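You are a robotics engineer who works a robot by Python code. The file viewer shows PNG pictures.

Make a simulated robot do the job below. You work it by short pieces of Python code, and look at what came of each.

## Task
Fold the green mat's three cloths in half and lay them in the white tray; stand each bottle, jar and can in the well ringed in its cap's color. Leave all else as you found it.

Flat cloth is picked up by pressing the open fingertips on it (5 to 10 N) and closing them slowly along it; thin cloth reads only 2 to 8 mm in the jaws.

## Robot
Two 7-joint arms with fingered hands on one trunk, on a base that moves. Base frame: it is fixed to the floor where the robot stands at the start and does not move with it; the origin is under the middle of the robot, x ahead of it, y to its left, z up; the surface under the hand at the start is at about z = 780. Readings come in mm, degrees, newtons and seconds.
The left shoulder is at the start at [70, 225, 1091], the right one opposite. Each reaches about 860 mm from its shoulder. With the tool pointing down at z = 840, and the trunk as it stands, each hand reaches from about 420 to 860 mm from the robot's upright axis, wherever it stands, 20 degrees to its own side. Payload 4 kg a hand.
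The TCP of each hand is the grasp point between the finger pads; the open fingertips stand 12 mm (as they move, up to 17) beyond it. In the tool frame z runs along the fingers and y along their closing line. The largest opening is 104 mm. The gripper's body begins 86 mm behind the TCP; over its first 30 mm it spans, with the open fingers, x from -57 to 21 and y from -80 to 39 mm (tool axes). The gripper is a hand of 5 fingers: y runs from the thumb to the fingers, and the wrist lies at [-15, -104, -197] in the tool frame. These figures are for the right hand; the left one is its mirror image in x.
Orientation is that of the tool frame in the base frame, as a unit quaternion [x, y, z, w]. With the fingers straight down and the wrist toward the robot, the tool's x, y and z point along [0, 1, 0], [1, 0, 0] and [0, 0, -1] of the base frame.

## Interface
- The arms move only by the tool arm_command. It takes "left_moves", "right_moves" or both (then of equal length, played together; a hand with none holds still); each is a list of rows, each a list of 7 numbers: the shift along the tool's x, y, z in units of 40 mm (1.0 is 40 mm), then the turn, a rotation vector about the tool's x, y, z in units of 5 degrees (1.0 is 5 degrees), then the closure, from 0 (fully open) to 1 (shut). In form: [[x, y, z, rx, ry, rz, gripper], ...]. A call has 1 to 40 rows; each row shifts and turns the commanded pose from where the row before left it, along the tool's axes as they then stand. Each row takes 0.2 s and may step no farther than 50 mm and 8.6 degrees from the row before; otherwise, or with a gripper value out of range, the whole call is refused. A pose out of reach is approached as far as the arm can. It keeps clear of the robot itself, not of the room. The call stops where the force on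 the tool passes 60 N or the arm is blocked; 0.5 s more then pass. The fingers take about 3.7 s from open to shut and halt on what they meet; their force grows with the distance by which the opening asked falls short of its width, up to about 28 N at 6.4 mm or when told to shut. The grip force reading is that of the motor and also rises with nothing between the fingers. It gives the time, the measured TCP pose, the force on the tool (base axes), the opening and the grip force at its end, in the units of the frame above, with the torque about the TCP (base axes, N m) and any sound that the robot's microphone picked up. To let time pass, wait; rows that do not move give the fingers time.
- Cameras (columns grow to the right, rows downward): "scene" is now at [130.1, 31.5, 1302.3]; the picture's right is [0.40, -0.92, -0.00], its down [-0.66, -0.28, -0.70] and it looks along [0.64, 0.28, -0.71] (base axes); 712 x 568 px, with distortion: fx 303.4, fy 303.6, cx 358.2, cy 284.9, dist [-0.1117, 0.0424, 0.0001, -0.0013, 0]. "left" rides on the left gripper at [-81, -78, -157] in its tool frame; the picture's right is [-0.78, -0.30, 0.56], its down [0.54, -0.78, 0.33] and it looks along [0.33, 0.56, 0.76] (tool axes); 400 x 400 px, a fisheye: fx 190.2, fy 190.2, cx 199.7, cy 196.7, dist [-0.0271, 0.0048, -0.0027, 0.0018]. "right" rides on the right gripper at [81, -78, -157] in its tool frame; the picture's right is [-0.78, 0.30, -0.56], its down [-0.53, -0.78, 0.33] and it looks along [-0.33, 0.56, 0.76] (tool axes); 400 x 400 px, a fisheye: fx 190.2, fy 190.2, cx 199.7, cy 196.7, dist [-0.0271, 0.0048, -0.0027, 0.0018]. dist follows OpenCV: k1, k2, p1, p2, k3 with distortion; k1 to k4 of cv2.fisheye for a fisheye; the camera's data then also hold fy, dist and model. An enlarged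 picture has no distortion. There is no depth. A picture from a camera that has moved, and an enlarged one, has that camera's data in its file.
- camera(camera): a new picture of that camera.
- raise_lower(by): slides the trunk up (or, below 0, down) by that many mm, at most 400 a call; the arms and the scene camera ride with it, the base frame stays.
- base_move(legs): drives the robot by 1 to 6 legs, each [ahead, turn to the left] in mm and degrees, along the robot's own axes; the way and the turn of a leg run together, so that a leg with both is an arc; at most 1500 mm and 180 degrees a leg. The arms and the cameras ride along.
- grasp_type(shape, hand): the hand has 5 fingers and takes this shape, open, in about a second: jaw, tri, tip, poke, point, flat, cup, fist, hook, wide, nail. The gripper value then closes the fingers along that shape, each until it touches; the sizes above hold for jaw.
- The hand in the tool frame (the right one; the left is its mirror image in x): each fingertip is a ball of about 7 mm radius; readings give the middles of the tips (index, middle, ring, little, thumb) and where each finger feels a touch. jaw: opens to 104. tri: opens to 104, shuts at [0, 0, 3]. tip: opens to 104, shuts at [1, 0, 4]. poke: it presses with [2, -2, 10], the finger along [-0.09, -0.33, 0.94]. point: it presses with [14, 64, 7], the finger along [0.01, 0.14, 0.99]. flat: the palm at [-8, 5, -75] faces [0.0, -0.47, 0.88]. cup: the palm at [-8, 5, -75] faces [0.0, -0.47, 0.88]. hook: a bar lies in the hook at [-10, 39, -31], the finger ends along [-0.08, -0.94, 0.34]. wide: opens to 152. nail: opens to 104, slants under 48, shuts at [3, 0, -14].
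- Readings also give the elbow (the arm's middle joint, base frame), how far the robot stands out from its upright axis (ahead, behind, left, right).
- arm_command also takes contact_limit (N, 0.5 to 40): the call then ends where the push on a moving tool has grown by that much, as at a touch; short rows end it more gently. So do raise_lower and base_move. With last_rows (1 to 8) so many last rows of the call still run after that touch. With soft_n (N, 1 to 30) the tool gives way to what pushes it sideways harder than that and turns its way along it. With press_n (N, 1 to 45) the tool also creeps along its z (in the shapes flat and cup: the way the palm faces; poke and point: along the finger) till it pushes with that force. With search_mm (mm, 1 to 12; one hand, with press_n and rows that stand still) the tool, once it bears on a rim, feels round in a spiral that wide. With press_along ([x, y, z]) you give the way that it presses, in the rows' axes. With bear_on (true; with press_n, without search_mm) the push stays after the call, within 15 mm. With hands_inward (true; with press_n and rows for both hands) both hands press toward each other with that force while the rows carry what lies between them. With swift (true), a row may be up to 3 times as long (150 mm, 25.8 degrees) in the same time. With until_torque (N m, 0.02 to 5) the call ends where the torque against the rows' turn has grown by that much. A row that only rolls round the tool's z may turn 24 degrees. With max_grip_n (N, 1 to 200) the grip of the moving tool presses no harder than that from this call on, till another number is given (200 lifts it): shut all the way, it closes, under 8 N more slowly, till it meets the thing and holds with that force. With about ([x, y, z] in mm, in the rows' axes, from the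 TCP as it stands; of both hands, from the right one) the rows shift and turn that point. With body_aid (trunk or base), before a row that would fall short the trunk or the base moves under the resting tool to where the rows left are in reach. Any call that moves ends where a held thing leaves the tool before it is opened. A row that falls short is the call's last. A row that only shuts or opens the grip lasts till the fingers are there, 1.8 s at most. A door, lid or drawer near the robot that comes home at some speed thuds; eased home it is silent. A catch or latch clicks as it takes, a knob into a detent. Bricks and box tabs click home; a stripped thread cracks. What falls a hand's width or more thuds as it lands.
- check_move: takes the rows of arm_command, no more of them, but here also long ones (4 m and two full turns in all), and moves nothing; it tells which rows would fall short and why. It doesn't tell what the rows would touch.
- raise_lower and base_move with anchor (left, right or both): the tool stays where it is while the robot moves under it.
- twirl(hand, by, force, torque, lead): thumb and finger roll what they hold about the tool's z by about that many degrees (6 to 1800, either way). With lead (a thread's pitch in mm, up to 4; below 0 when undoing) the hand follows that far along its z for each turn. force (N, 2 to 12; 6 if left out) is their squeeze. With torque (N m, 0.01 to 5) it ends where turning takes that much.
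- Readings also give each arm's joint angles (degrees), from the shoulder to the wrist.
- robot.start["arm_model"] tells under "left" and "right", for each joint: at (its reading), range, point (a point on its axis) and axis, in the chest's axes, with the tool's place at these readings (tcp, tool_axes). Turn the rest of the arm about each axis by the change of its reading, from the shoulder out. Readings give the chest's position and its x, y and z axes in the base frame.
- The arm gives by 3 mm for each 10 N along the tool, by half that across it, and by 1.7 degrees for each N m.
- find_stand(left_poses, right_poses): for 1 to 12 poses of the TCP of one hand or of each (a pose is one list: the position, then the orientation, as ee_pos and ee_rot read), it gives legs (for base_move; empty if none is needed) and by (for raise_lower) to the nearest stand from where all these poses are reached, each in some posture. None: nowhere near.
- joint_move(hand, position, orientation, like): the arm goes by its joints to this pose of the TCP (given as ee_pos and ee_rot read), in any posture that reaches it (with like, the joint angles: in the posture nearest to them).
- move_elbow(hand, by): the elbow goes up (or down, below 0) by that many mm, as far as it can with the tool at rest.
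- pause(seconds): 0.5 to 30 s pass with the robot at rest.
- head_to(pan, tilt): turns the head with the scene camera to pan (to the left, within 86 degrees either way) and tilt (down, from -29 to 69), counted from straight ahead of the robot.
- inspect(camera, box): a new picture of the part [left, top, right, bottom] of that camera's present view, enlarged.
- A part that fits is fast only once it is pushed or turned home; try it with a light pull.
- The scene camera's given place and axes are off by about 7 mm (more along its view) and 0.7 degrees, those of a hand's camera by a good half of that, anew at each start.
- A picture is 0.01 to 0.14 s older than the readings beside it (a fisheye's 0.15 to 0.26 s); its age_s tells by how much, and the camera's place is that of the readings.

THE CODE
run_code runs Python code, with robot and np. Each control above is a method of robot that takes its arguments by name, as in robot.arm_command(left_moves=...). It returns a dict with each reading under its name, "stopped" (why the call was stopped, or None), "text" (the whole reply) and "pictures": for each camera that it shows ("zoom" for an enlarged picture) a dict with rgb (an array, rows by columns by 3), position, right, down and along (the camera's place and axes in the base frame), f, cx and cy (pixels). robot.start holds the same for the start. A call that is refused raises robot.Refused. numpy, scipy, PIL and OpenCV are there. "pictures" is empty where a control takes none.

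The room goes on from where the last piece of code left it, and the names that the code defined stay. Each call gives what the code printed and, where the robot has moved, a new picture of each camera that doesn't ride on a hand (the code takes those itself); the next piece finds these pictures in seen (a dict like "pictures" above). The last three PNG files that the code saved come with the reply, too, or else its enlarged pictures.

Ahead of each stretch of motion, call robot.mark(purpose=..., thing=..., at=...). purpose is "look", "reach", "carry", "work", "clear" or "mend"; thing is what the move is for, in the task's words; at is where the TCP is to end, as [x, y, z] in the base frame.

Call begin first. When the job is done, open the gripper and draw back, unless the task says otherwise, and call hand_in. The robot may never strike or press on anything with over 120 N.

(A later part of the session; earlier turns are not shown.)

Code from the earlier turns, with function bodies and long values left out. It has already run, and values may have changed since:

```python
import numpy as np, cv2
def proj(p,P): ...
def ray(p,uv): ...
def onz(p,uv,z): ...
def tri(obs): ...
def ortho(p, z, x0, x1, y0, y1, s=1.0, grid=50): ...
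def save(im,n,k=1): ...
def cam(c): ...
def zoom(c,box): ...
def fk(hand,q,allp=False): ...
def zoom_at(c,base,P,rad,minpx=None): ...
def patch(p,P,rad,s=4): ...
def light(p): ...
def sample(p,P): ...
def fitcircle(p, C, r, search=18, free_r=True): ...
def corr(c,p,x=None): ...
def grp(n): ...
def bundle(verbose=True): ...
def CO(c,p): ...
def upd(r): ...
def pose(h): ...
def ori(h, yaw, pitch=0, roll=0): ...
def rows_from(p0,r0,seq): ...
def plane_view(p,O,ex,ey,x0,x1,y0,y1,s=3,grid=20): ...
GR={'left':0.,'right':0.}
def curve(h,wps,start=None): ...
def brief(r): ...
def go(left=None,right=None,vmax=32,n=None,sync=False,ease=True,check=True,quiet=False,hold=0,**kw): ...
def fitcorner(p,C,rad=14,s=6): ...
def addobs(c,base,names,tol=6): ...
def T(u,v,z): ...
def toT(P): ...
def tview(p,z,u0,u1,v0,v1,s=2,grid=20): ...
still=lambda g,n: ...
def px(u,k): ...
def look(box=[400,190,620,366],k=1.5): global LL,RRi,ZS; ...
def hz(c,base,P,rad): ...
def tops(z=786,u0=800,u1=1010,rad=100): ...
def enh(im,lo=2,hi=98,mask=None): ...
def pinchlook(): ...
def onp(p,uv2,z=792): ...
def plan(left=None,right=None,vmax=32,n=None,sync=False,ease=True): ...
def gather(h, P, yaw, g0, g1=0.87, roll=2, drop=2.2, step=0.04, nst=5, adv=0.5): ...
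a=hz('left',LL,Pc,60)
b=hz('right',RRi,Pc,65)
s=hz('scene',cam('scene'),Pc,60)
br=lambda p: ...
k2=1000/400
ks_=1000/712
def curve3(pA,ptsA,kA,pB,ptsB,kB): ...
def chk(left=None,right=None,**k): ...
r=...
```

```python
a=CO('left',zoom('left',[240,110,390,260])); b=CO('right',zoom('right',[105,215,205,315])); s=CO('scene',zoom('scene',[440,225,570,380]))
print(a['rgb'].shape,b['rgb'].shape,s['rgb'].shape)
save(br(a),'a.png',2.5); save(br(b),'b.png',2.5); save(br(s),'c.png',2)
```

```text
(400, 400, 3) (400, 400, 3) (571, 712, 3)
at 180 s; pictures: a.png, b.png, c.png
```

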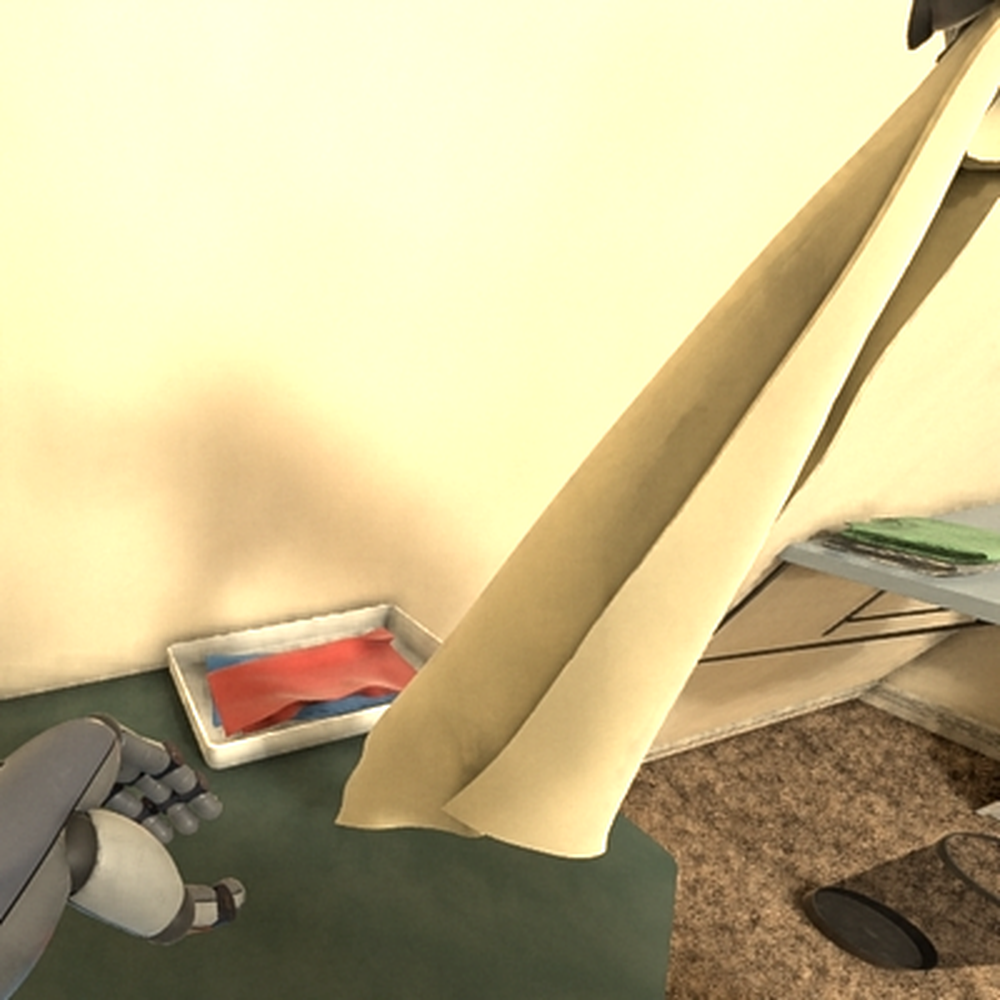

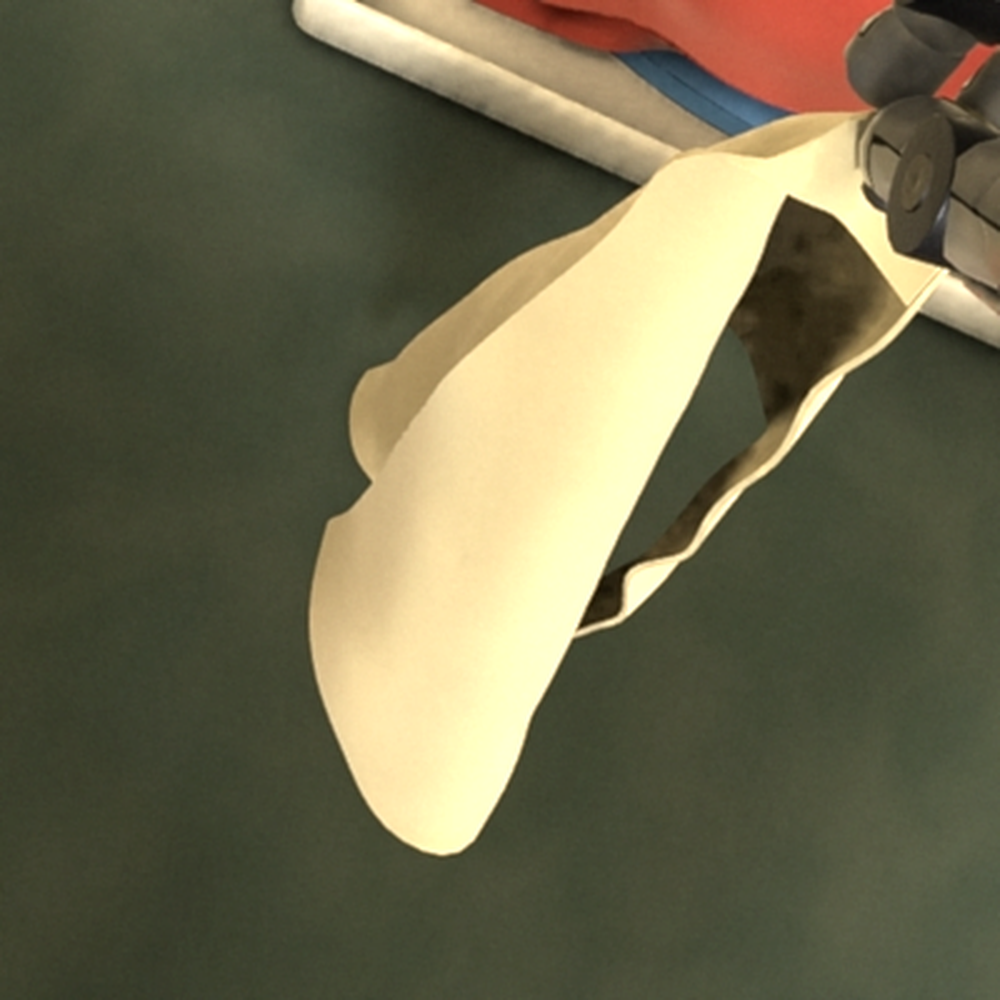

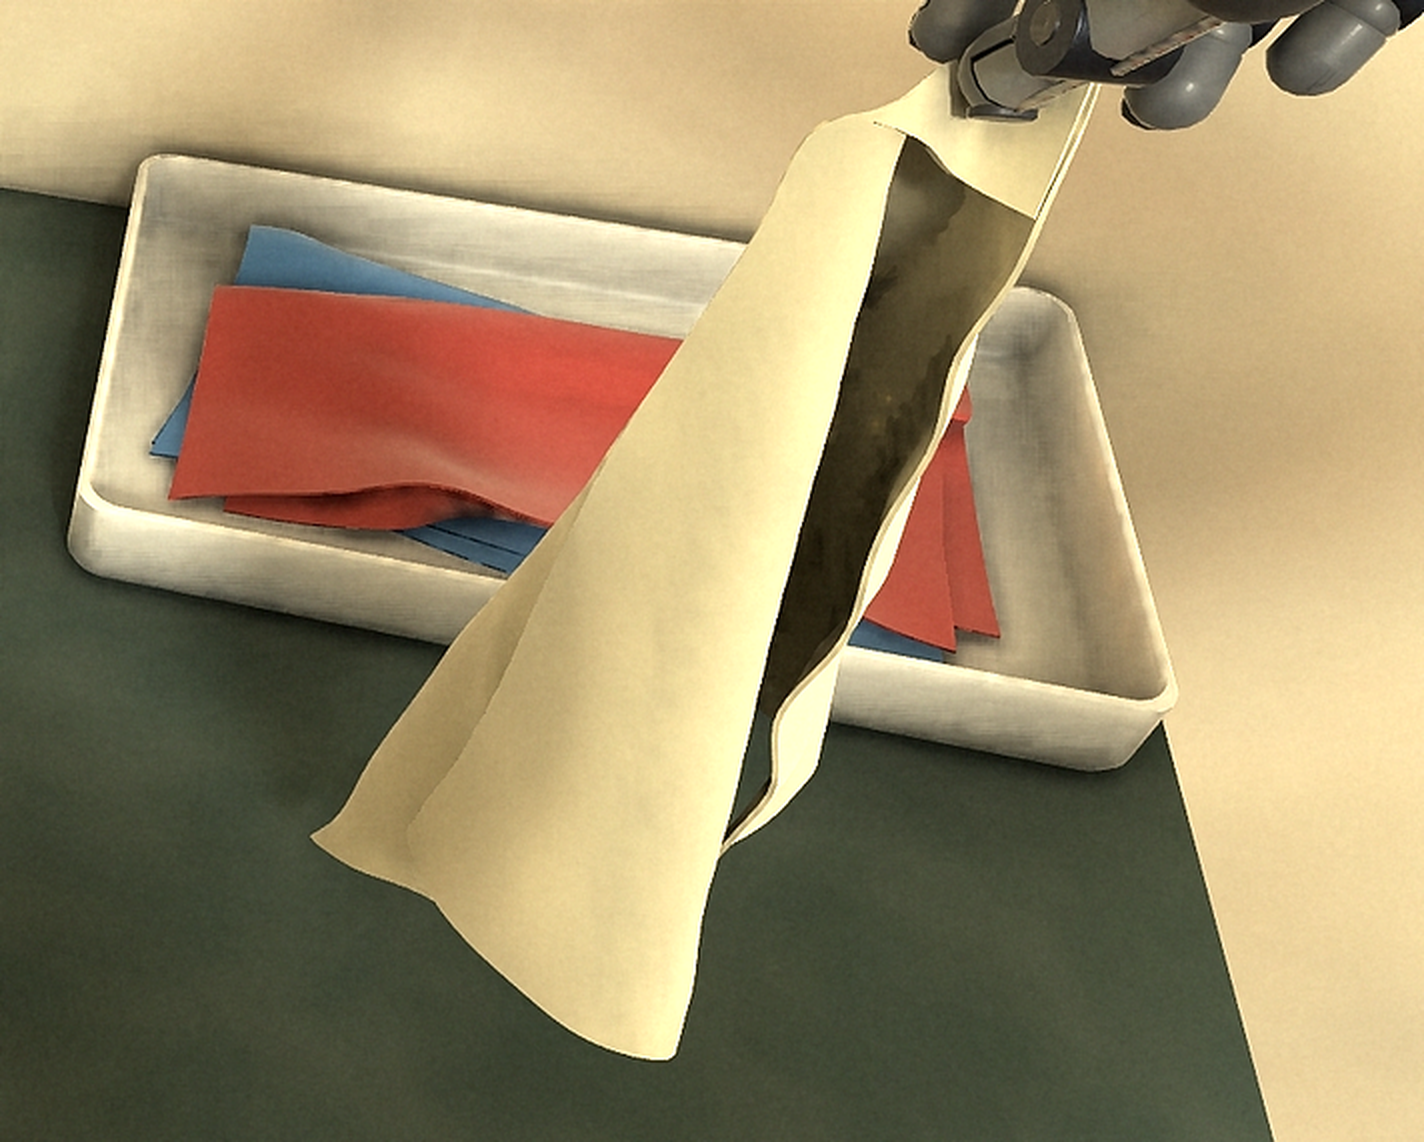

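```python
a=CO('left',zoom('left',[250,175,350,245])); b=CO('right',zoom('right',[105,240,175,315])); s=CO('scene',zoom('scene',[445,300,545,380]))
print(a['rgb'].shape,b['rgb'].shape,s['rgb'].shape)
def st(p,lo=30,hi=200): return np.clip((p['rgb'].astype(float)-lo)*255/(hi-lo),0,255).astype(np.uint8)
save(st(a),'a.png',2.5); save(st(b),'b.png',2.5); save(st(s),'c.png',2)
```

```text
(400, 400, 3) (400, 400, 3) (571, 712, 3)
at 183 s; pictures: a.png, b.png, c.png
```

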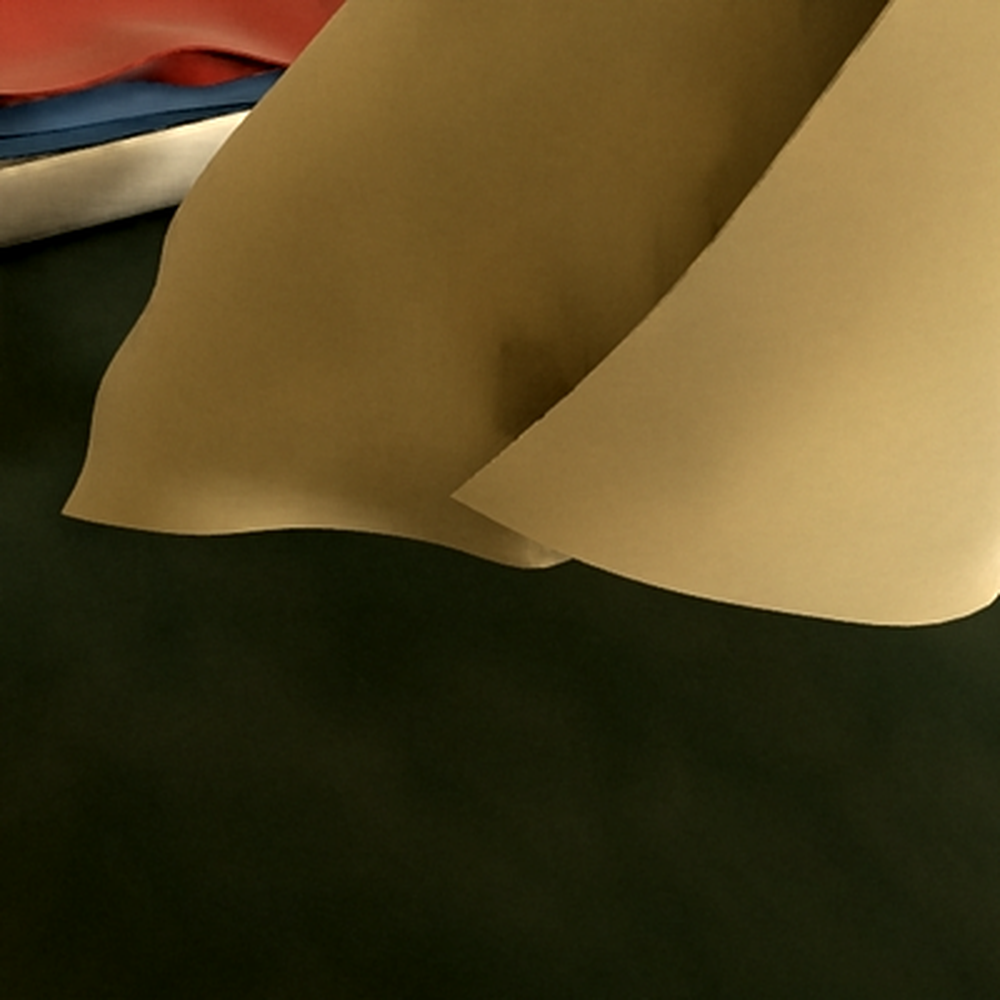

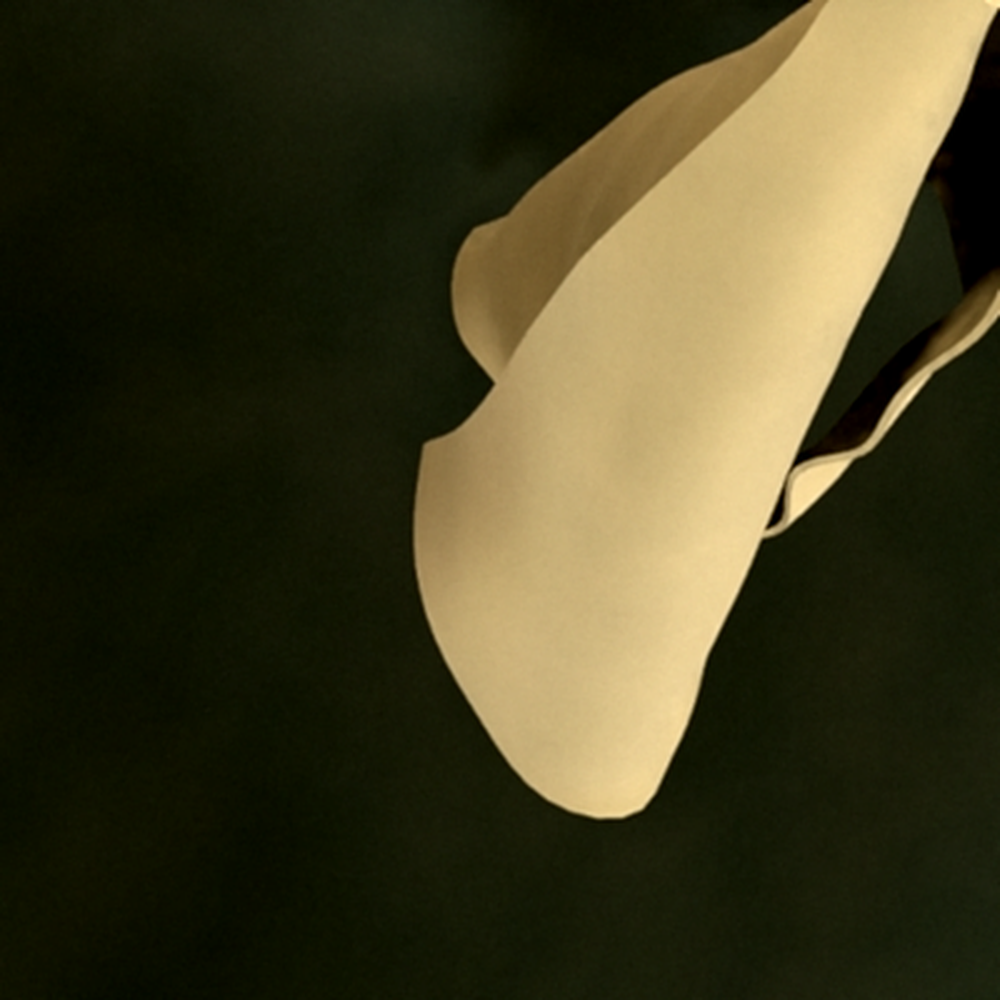

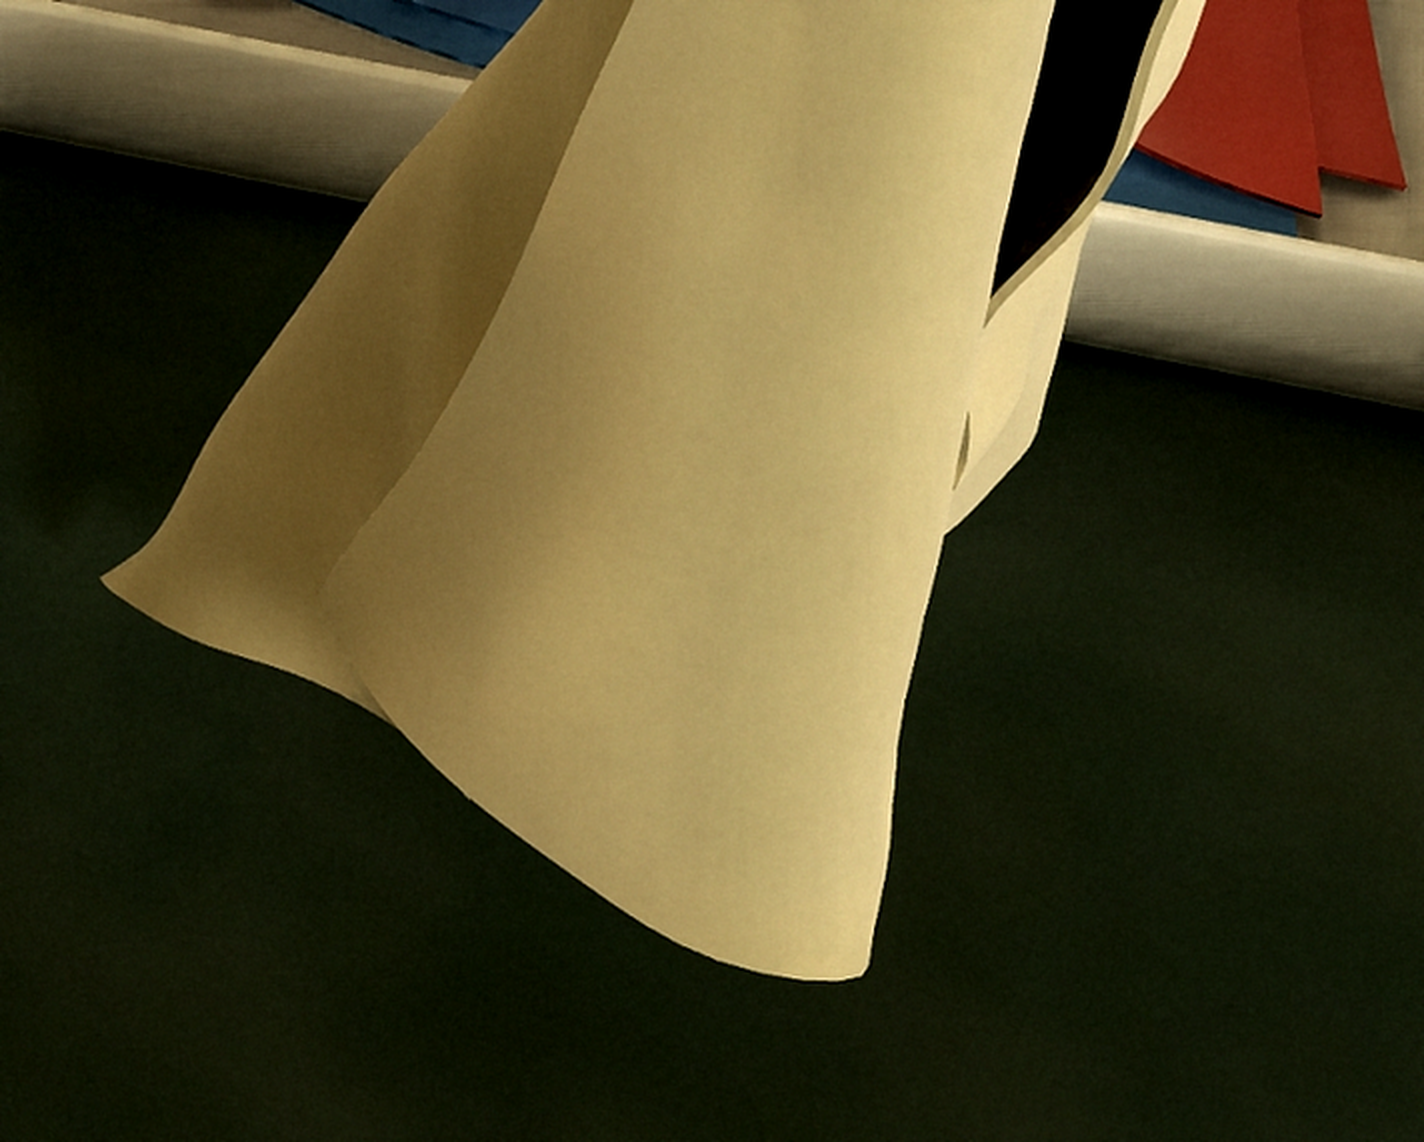

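```python
for n,ob in dict(corner=[(a,px((451,495),2.5)),(b,px((424,443),2.5)),(s,px((316,598),2))],
                 diag=[(a,px((62,513),2.5)),(b,px((474,230),2.5)),(s,px((101,578),2))]).items():
    X,e=tri(ob); print(n,toT(X).round(1),e)
print('hem'); curve3(a,[(510,445),(580,381),(660,302),(740,205),(830,85)],2.5,b,[(424,443),(455,430),(495,384),(540,315),(585,254),(650,190),(720,127),(780,70),(830,0)],2.5)
print('hem a-s'); curve3(a,[(510,445),(580,381),(660,302),(740,205),(830,85)],2.5,s,[(316,598),(360,530),(415,460),(465,370),(520,255),(575,130),(632,0)],2)
print('left edge'); curve3(b,[(416,500),(418,580),(440,645),(480,715),(530,785),(600,818)],2.5,a,[(451,495),(510,530),(575,558),(660,587),(760,608),(850,622),(920,626),(970,617),(998,595)],2.5)
print('back bottom'); curve3(b,[(457,262),(452,300),(465,345),(490,380)],2.5,a,[(62,513),(130,528),(200,535),(300,527),(400,535),(470,553),(530,568),(570,558)],2.5)
print('back fold'); curve3(a,[(90,440),(125,335),(170,225),(250,110),(330,15)],2.5,b,[(474,230),(508,215),(540,180),(590,140),(650,90),(700,65),(750,42),(810,0)],2.5)
```

```text
corner [ 657.7 -134.5  887.7] [0.5, 0.5, 0.5]
diag [ 720.1 -122.5  795.5] [0.4, 0.3, 0.5]
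hem
   [ 655.4 -134.9  903.7] [0.0, 0.0]
   [ 654.8 -137.   918.8] [0.0, 0.0]
   [ 654.4 -138.4  935.1] [0.0, 0.0]
   [ 655.3 -139.3  951.2] [0.0, 0.0]
   [ 656.9 -139.9  967.7] [0.0, 0.0]
hem a-s
   [ 655.2 -134.5  904.1] [0.0, 0.0]
   [ 654.6 -136.4  919.4] [0.0, 0.0]
   [ 654.  -137.3  936. ] [0.0, 0.0]
   [ 654.7 -138.   952.1] [0.0, 0.0]
   [ 656.2 -138.4  968.6] [0.0, 0.0]
left edge
   [ 649.3 -138.2  888.2] [0.0, 0.0]
   [ 637.9 -144.7  890.9] [0.0, 0.0]
   [ 630.4 -152.9  891.5] [0.0, 0.0]
   [ 623.2 -164.   891.8] [0.0, 0.0]
   [ 616.6 -176.3  893. ] [0.0, 0.0]
   [ 615.9 -190.1  888.6] [0.0, 0.0]
back bottom
   [ 708.7 -123.   807.8] [0.1, 0.1]
   [ 698.1 -126.3  818.8] [0.0, 0.0]
   [ 688.6 -133.4  828. ] [0.1, 0.1]
   [ 682.5 -141.5  835.5] [0.0, 0.0]
back fold
   [ 728.4 -130.4  811.2] [0.0, 0.0]
   [ 738.3 -138.1  836.4] [0.0, 0.0]
   [ 746.1 -146.2  861.9] [0.0, 0.0]
   [ 745.2 -153.9  892.6] [0.0, 0.0]
   [ 738.6 -156.   919. ] [0.0, 0.0]
at 183 s; pictures: none, as the robot has not moved
```

```python
oG=ori('left',8.3-30,0,62)
Pg=T(642,-145,912)
robot.mark(purpose='reach',thing='beige cloth',at=Pg.tolist())
r=go(left=[(T(678,-60,905),ori('left',-10,1,52),.63),(T(666,-106,913),oG,.62)],vmax=22)
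a=CO('left',zoom('left',[150,170,270,290])); s=CO('scene',zoom('scene',[430,300,545,385])); b=CO('right',zoom('right',[85,230,175,320]))
save(st(a,10),'a.png',2.5); save(st(b,10),'b.png',2.5); save(st(s,10),'c.png',2)
```

```text
t 185.1 stopped: None
  left [674.9, -8.5, 912.8] F [-1.4, 0.9, -1.4] w 38.1 gf 0.0 q [102, 48, -126, 118, 60, 7, 96] elbow [523.0, 462.0, 1131.0]
  right [708.5, -77.3, 1100.0] F [0.8, 0.6, -4.7] w 3.4 gf 15.8 q [104, 39, -70, 120, -106, 87, -104] elbow [554.0, -418.0, 1165.0]
  | left joints allow a turn about the tool's z of: [350.0, -170.0]
at 185 s; pictures: scene, a.png, b.png, c.png
```

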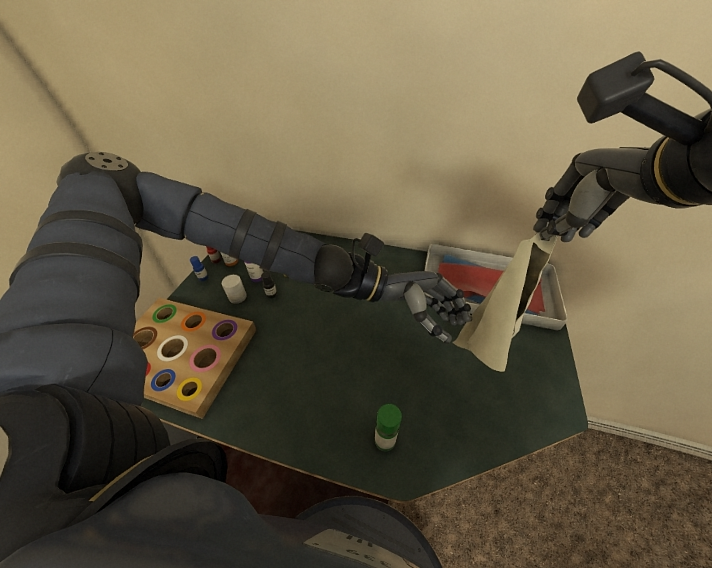

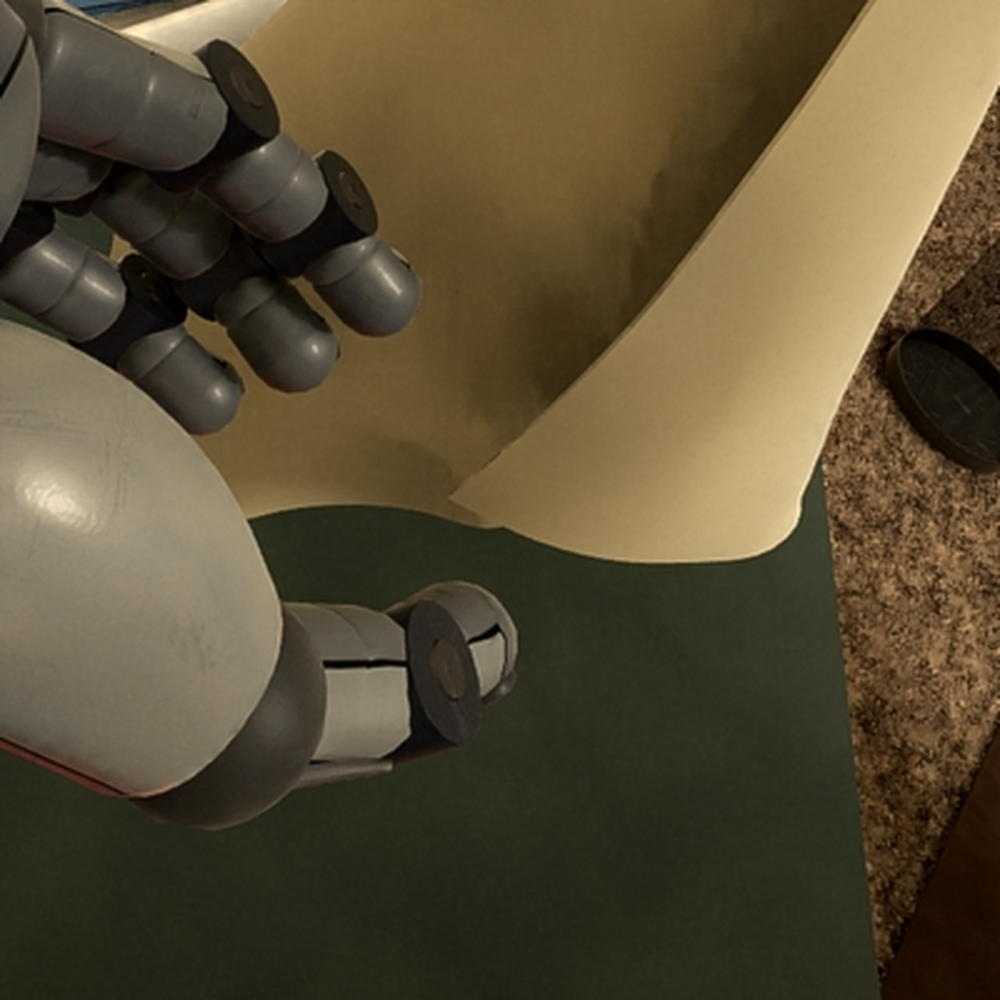

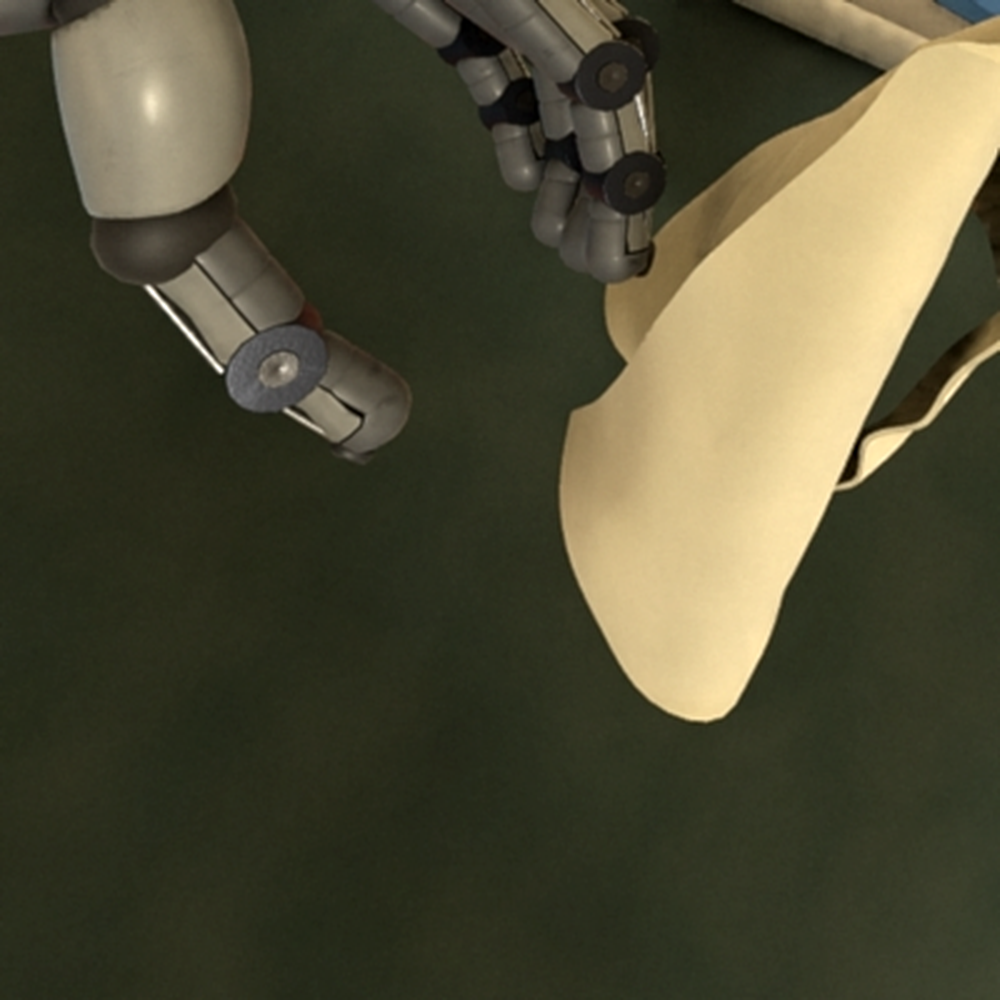

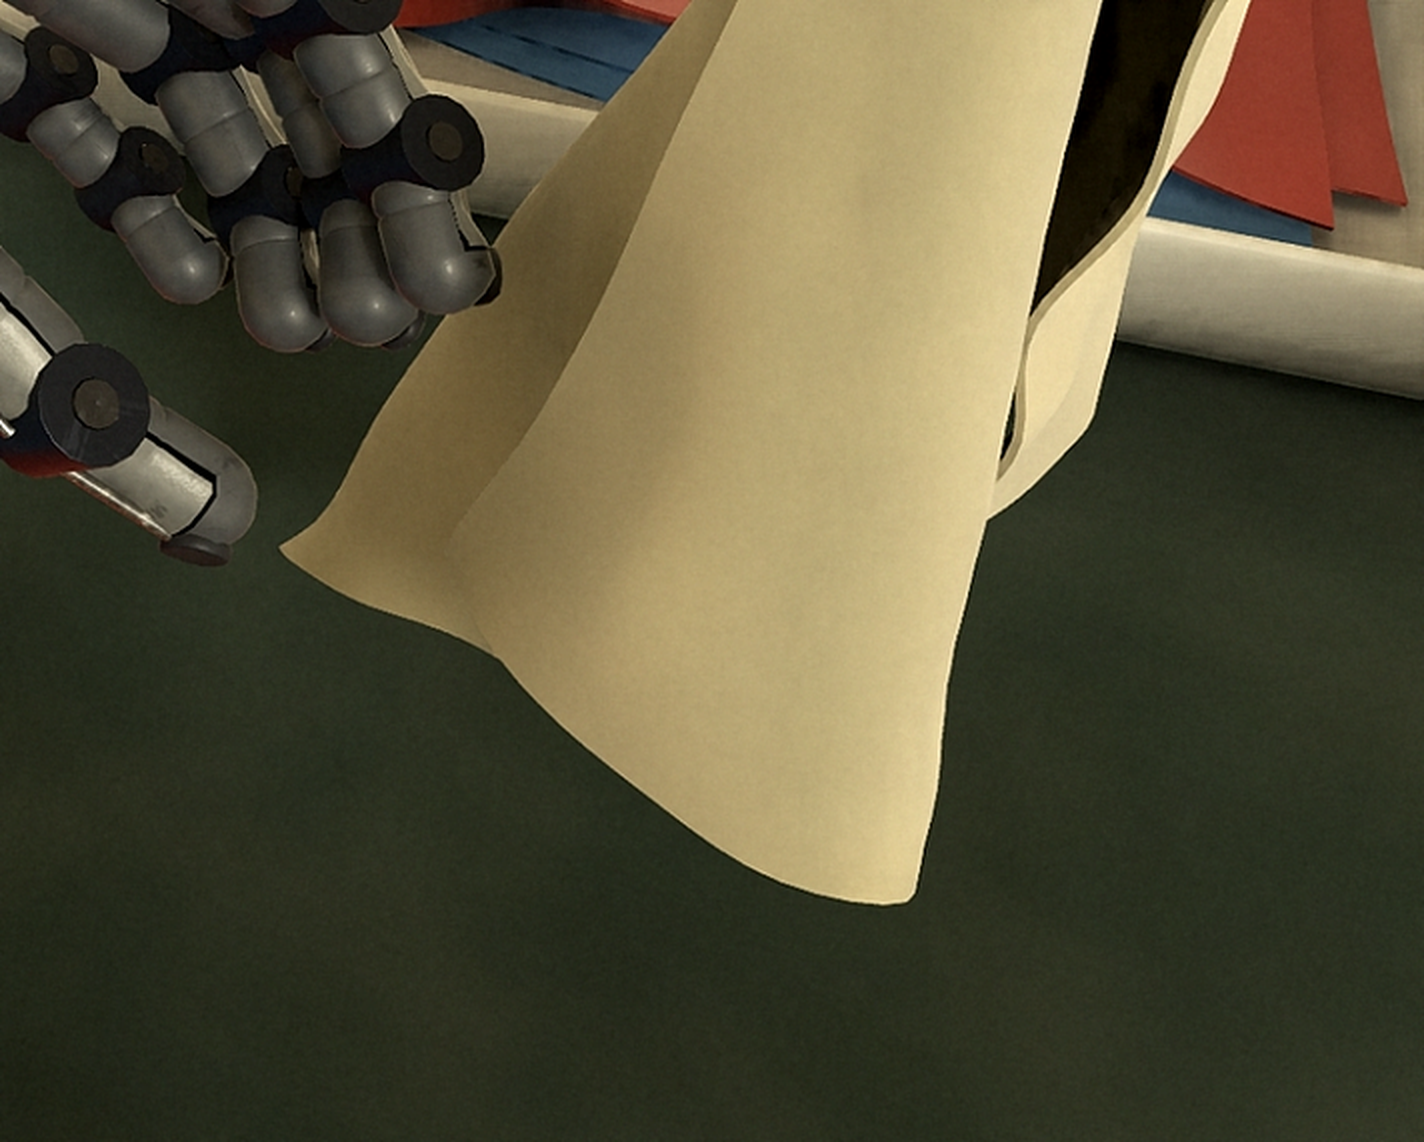

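```python
X,e=tri([(a,px((450,497),2.5)),(b,px((572,411),2.5)),(s,px((450,545),2))]); print(toT(X).round(1),e)
d=toT(X)-np.array([657.7,-134.5,887.7]); assert np.linalg.norm(d)<6
Pg=T(642+d[0],-144+d[1],911+d[2])
r=go(left=[(Pg,oG,.64)],vmax=16,quiet=True); print(r['stopped'])
r=upd(robot.arm_command(left_moves=still(.78,1)+still(1,2),max_grip_n=16)); brief(r); GR['left']=1.
print(r['left_fingertips'])
a=CO('left',zoom('left',[150,170,270,290])); s=CO('scene',zoom('scene',[430,300,545,385])); b=CO('right',zoom('right',[85,230,175,320]))
save(st(a,10),'a.png',2.5); save(st(b,10),'b.png',2.5); save(st(s,10),'c.png',1.5)
```

```text
[ 659.1 -132.6  888.4] [0.9, 0.1, 1.0]
None
t 189.5 stopped: None
  left [657.5, -47.1, 911.9] F [-1.8, -0.2, -0.7] w 0.0 gf 16.3 q [84, 48, -104, 121, 57, -8, 94] elbow [526.0, 460.1, 1065.0]
  right [708.6, -77.7, 1099.8] F [1.6, -0.9, -4.4] w 3.4 gf 16.4 q [104, 39, -70, 120, -106, 87, -104] elbow [554.0, -418.0, 1165.0]
  | left_mean force: [-1.86, -0.15, -0.96]
  | right_mean force: [1.69, -0.98, -4.12]
  | left joints allow a turn about the tool's z of: [360.0, -170.0]
[[-9.8, 2.6, 3.6], [11.0, 3.5, 4.3], [28.3, -0.5, -0.4], [43.6, 1.5, -12.2], [-1.3, -5.7, 4.5]]
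at 190 s; pictures: scene, a.png, b.png, c.png
```

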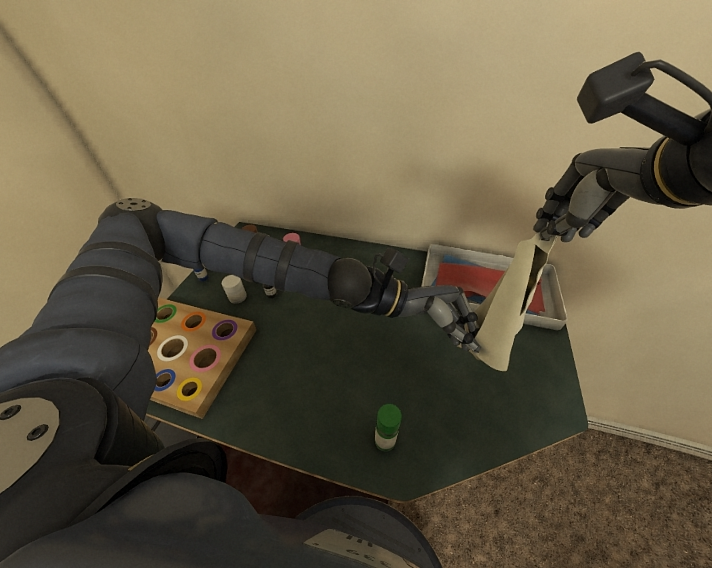

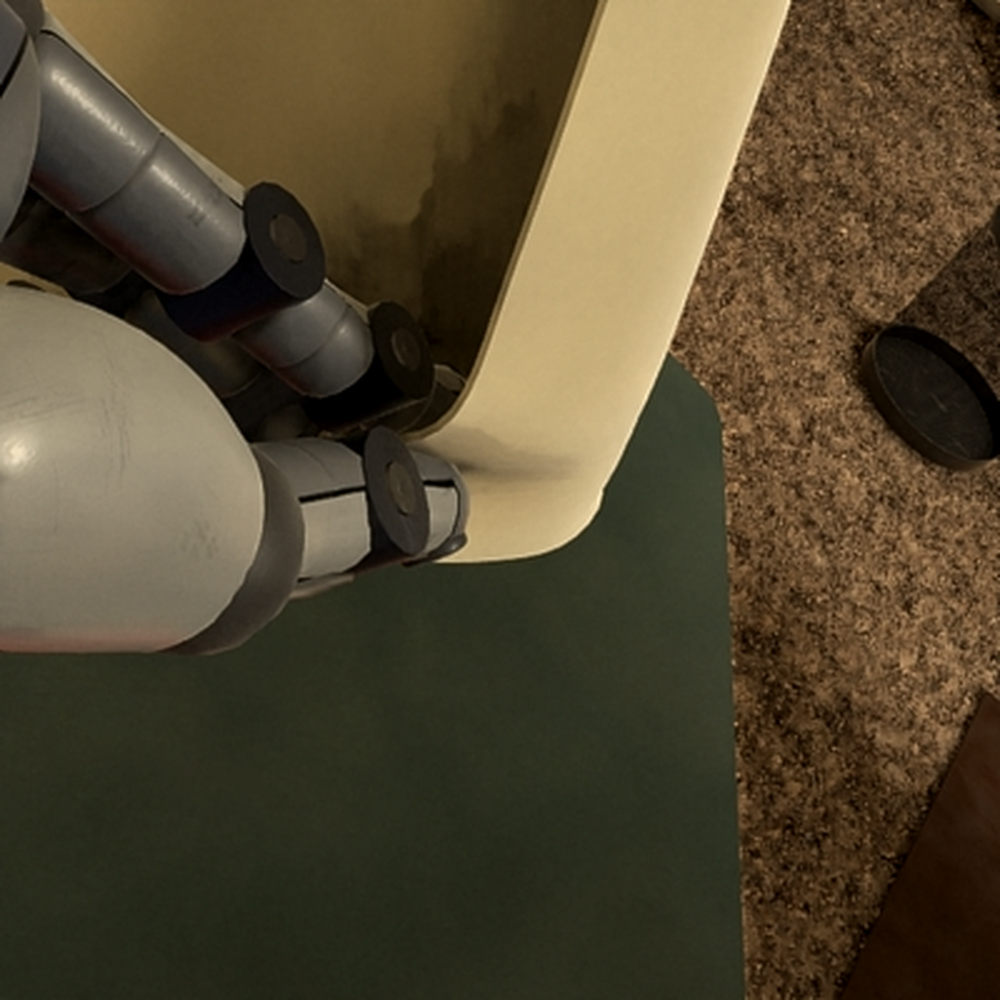

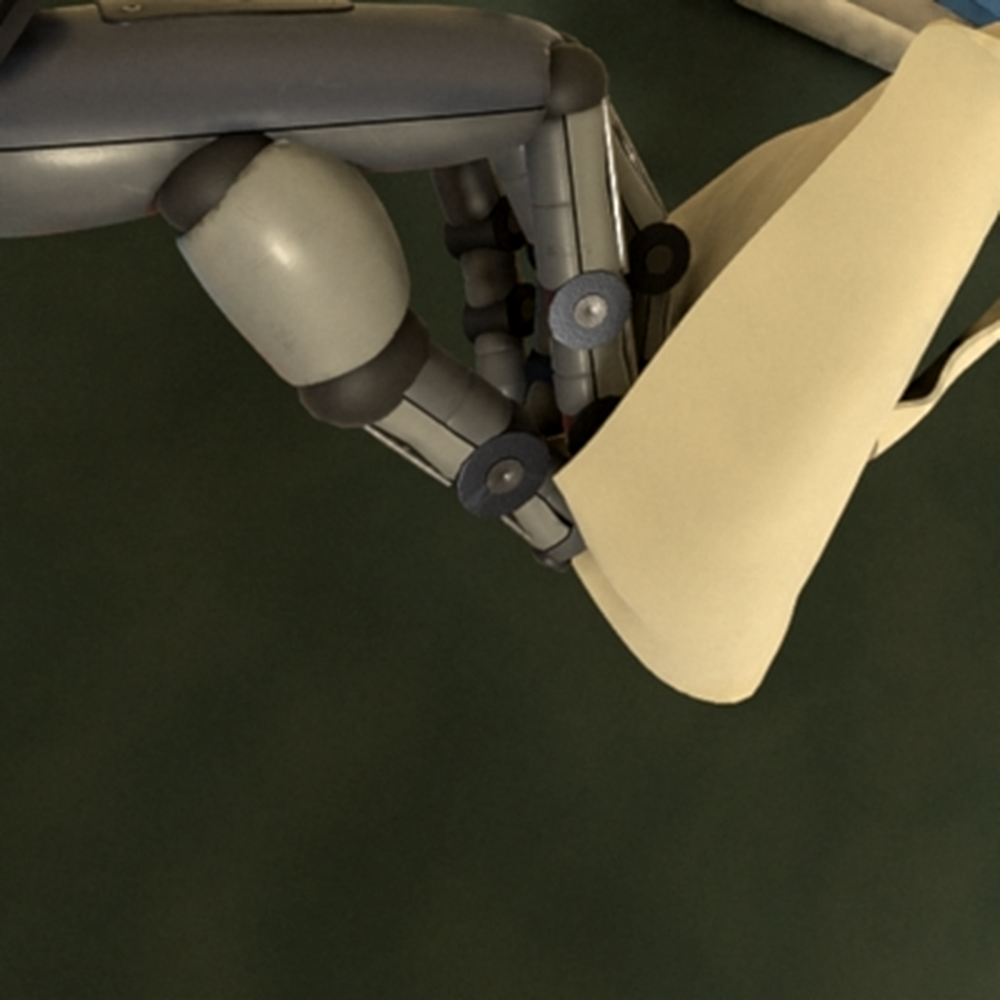

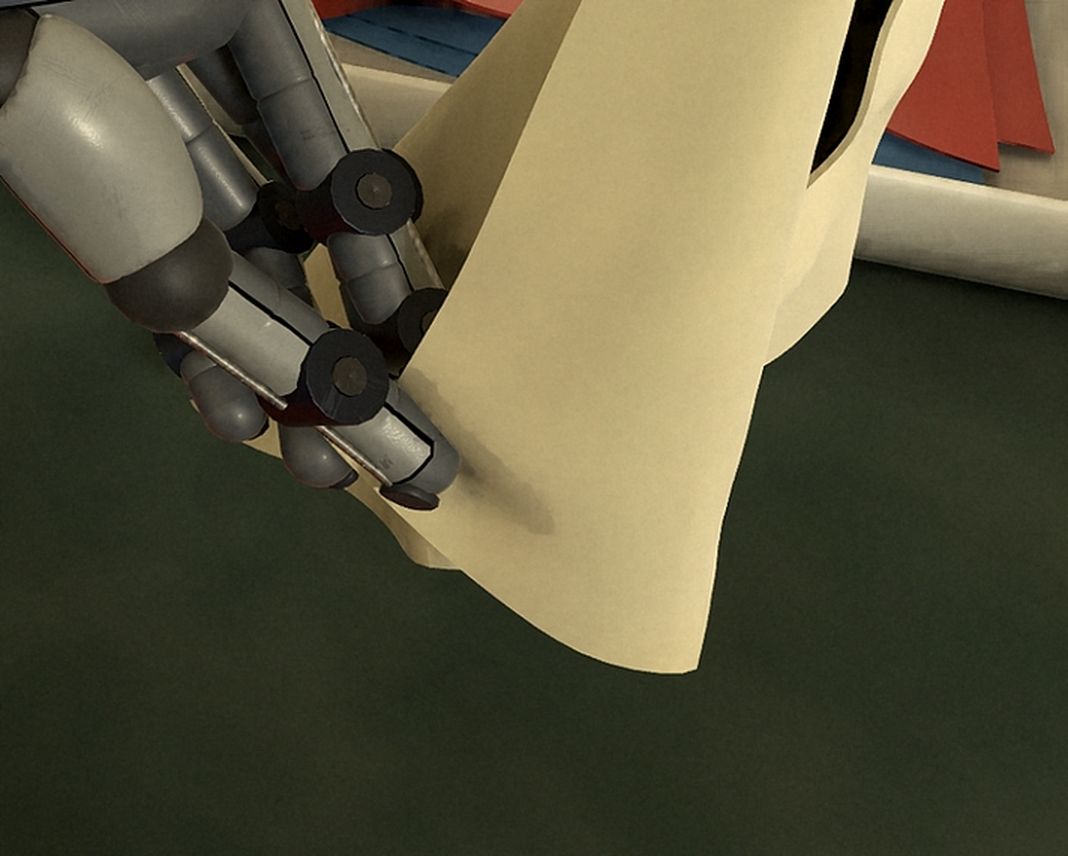

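```python
robot.mark(purpose='work',thing='beige cloth',at=T(745,-299,1050).tolist())
oL=ori('left',8.3,4,4); oR=ori('right',8.3,4,5)
r=go(left=[(T(690,-97,985),ori('left',-6,2,34),1),(T(745,-97,1066),oL,1)],
     right=[(T(714,-257,1085),ori('right',8.3,6,9),1),(T(745,-299,1052),oR,1)],vmax=15,sync=True)
print(r['left_fingertips'],r['right_fingertips'])
look([390,130,680,420])
```

```text
t 193.7 stopped: None
  left [751.2, 10.5, 1065.9] F [0.3, -1.5, -1.5] w 0.0 gf 16.5 q [122, 25, -97, 107, 78, -83, 93] elbow [558.0, 346.0, 1253.0]
  right [781.2, -188.0, 1052.6] F [-0.7, -1.2, 0.2] w 3.1 gf 15.9 q [98, 50, -72, 110, -107, 83, -127] elbow [522.0, -464.0, 1129.0]
  | left joints allow a turn about the tool's z of: [180.0, -120.0]
  | right joints allow a turn about the tool's z of: [170.0, -30.0]
[[-9.2, 1.8, 4.0], [10.0, 2.4, 4.1], [28.3, -0.5, -0.4], [43.6, 1.5, -12.2], [-0.2, -5.9, 4.8]] [[7.3, 8.6, 4.3], [-11.5, 7.5, 2.6], [-28.9, 3.8, 0.2], [-41.7, 6.5, -12.2], [0.0, -2.5, 0.9]]
at 194 s; pictures: scene, a.png, b.png
```

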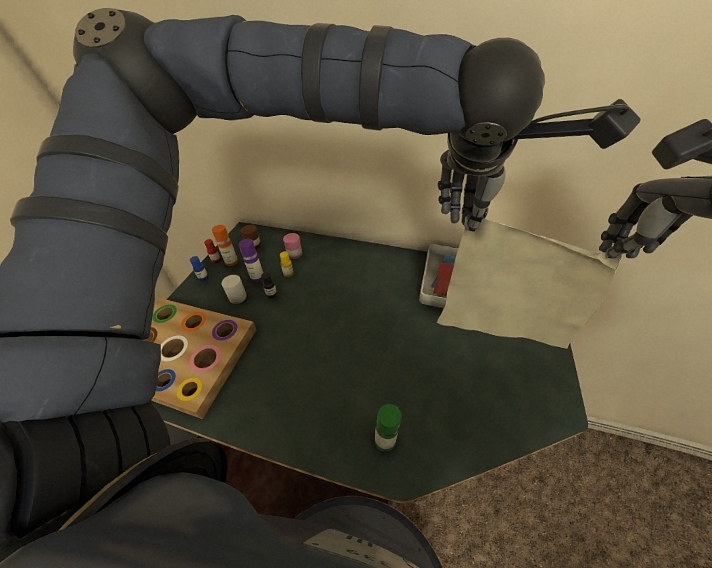

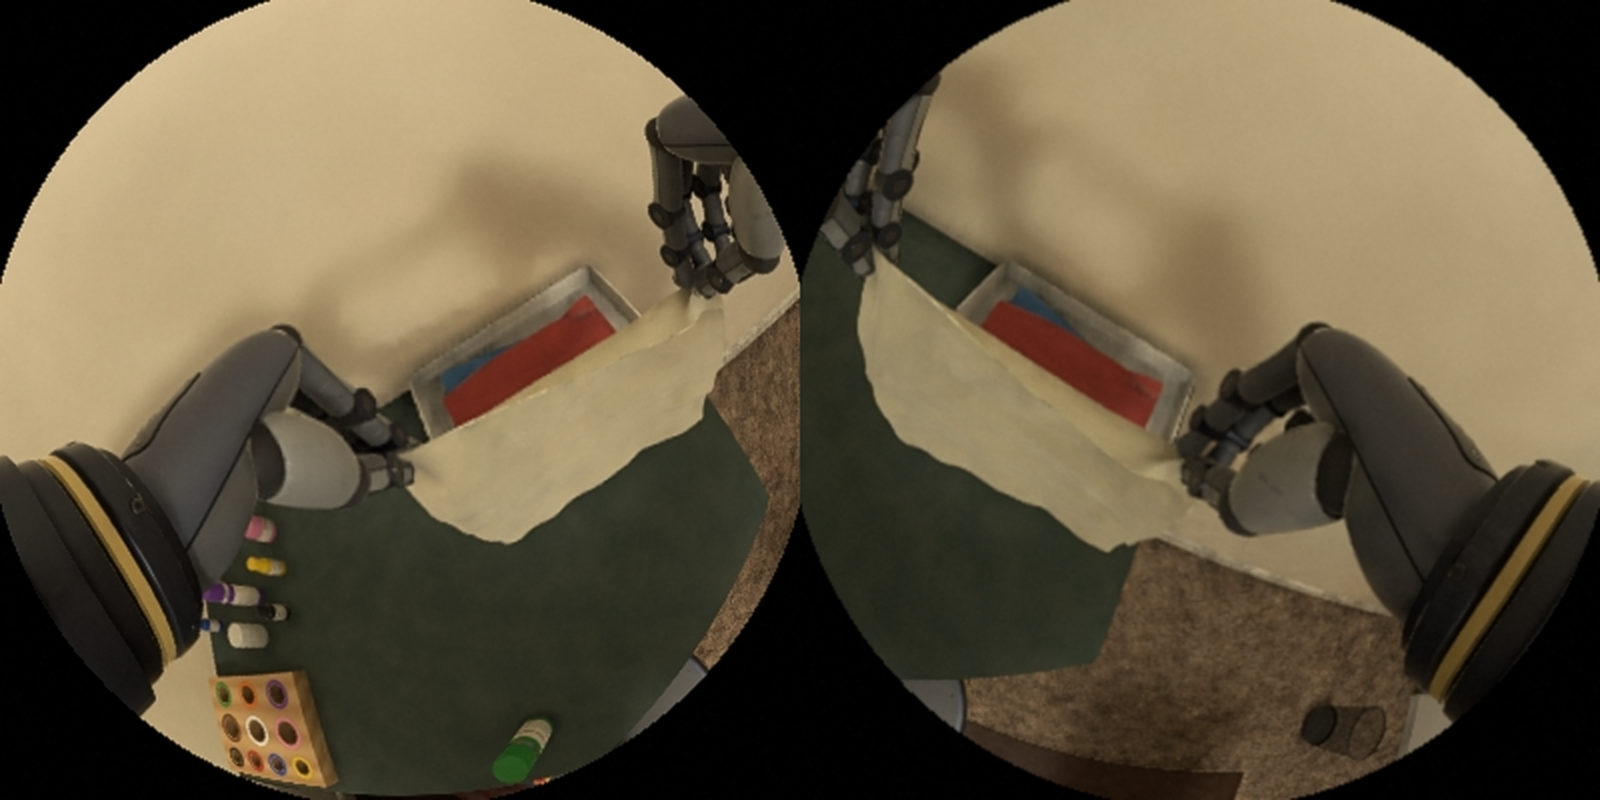

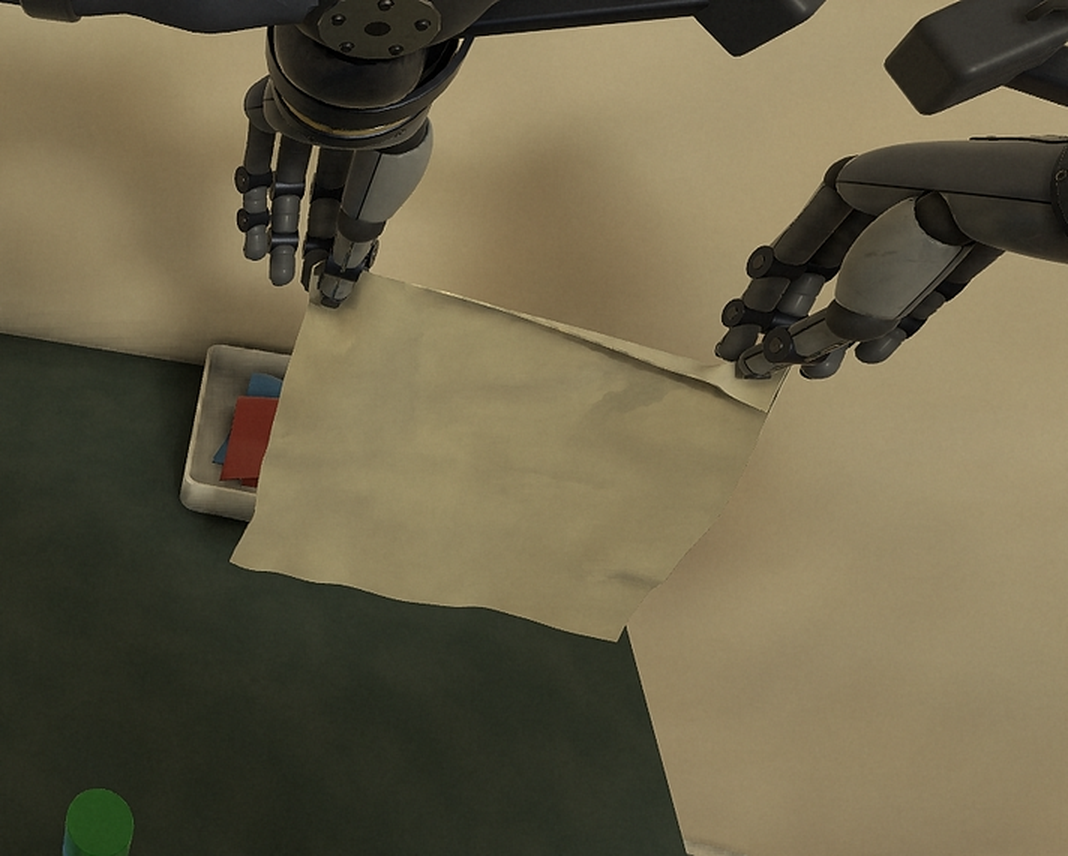

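```python
s=CO('scene',zoom('scene',[425,200,635,365])); a=CO('left',zoom('left',[185,135,375,290])); b=CO('right',zoom('right',[15,115,215,290]))
save(st(a,10),'a.png',2.5); save(st(b,10),'b.png',2.5); save(st(s,10),'c.png',2)
```

```text
at 195 s; pictures: a.png, b.png, c.png
```

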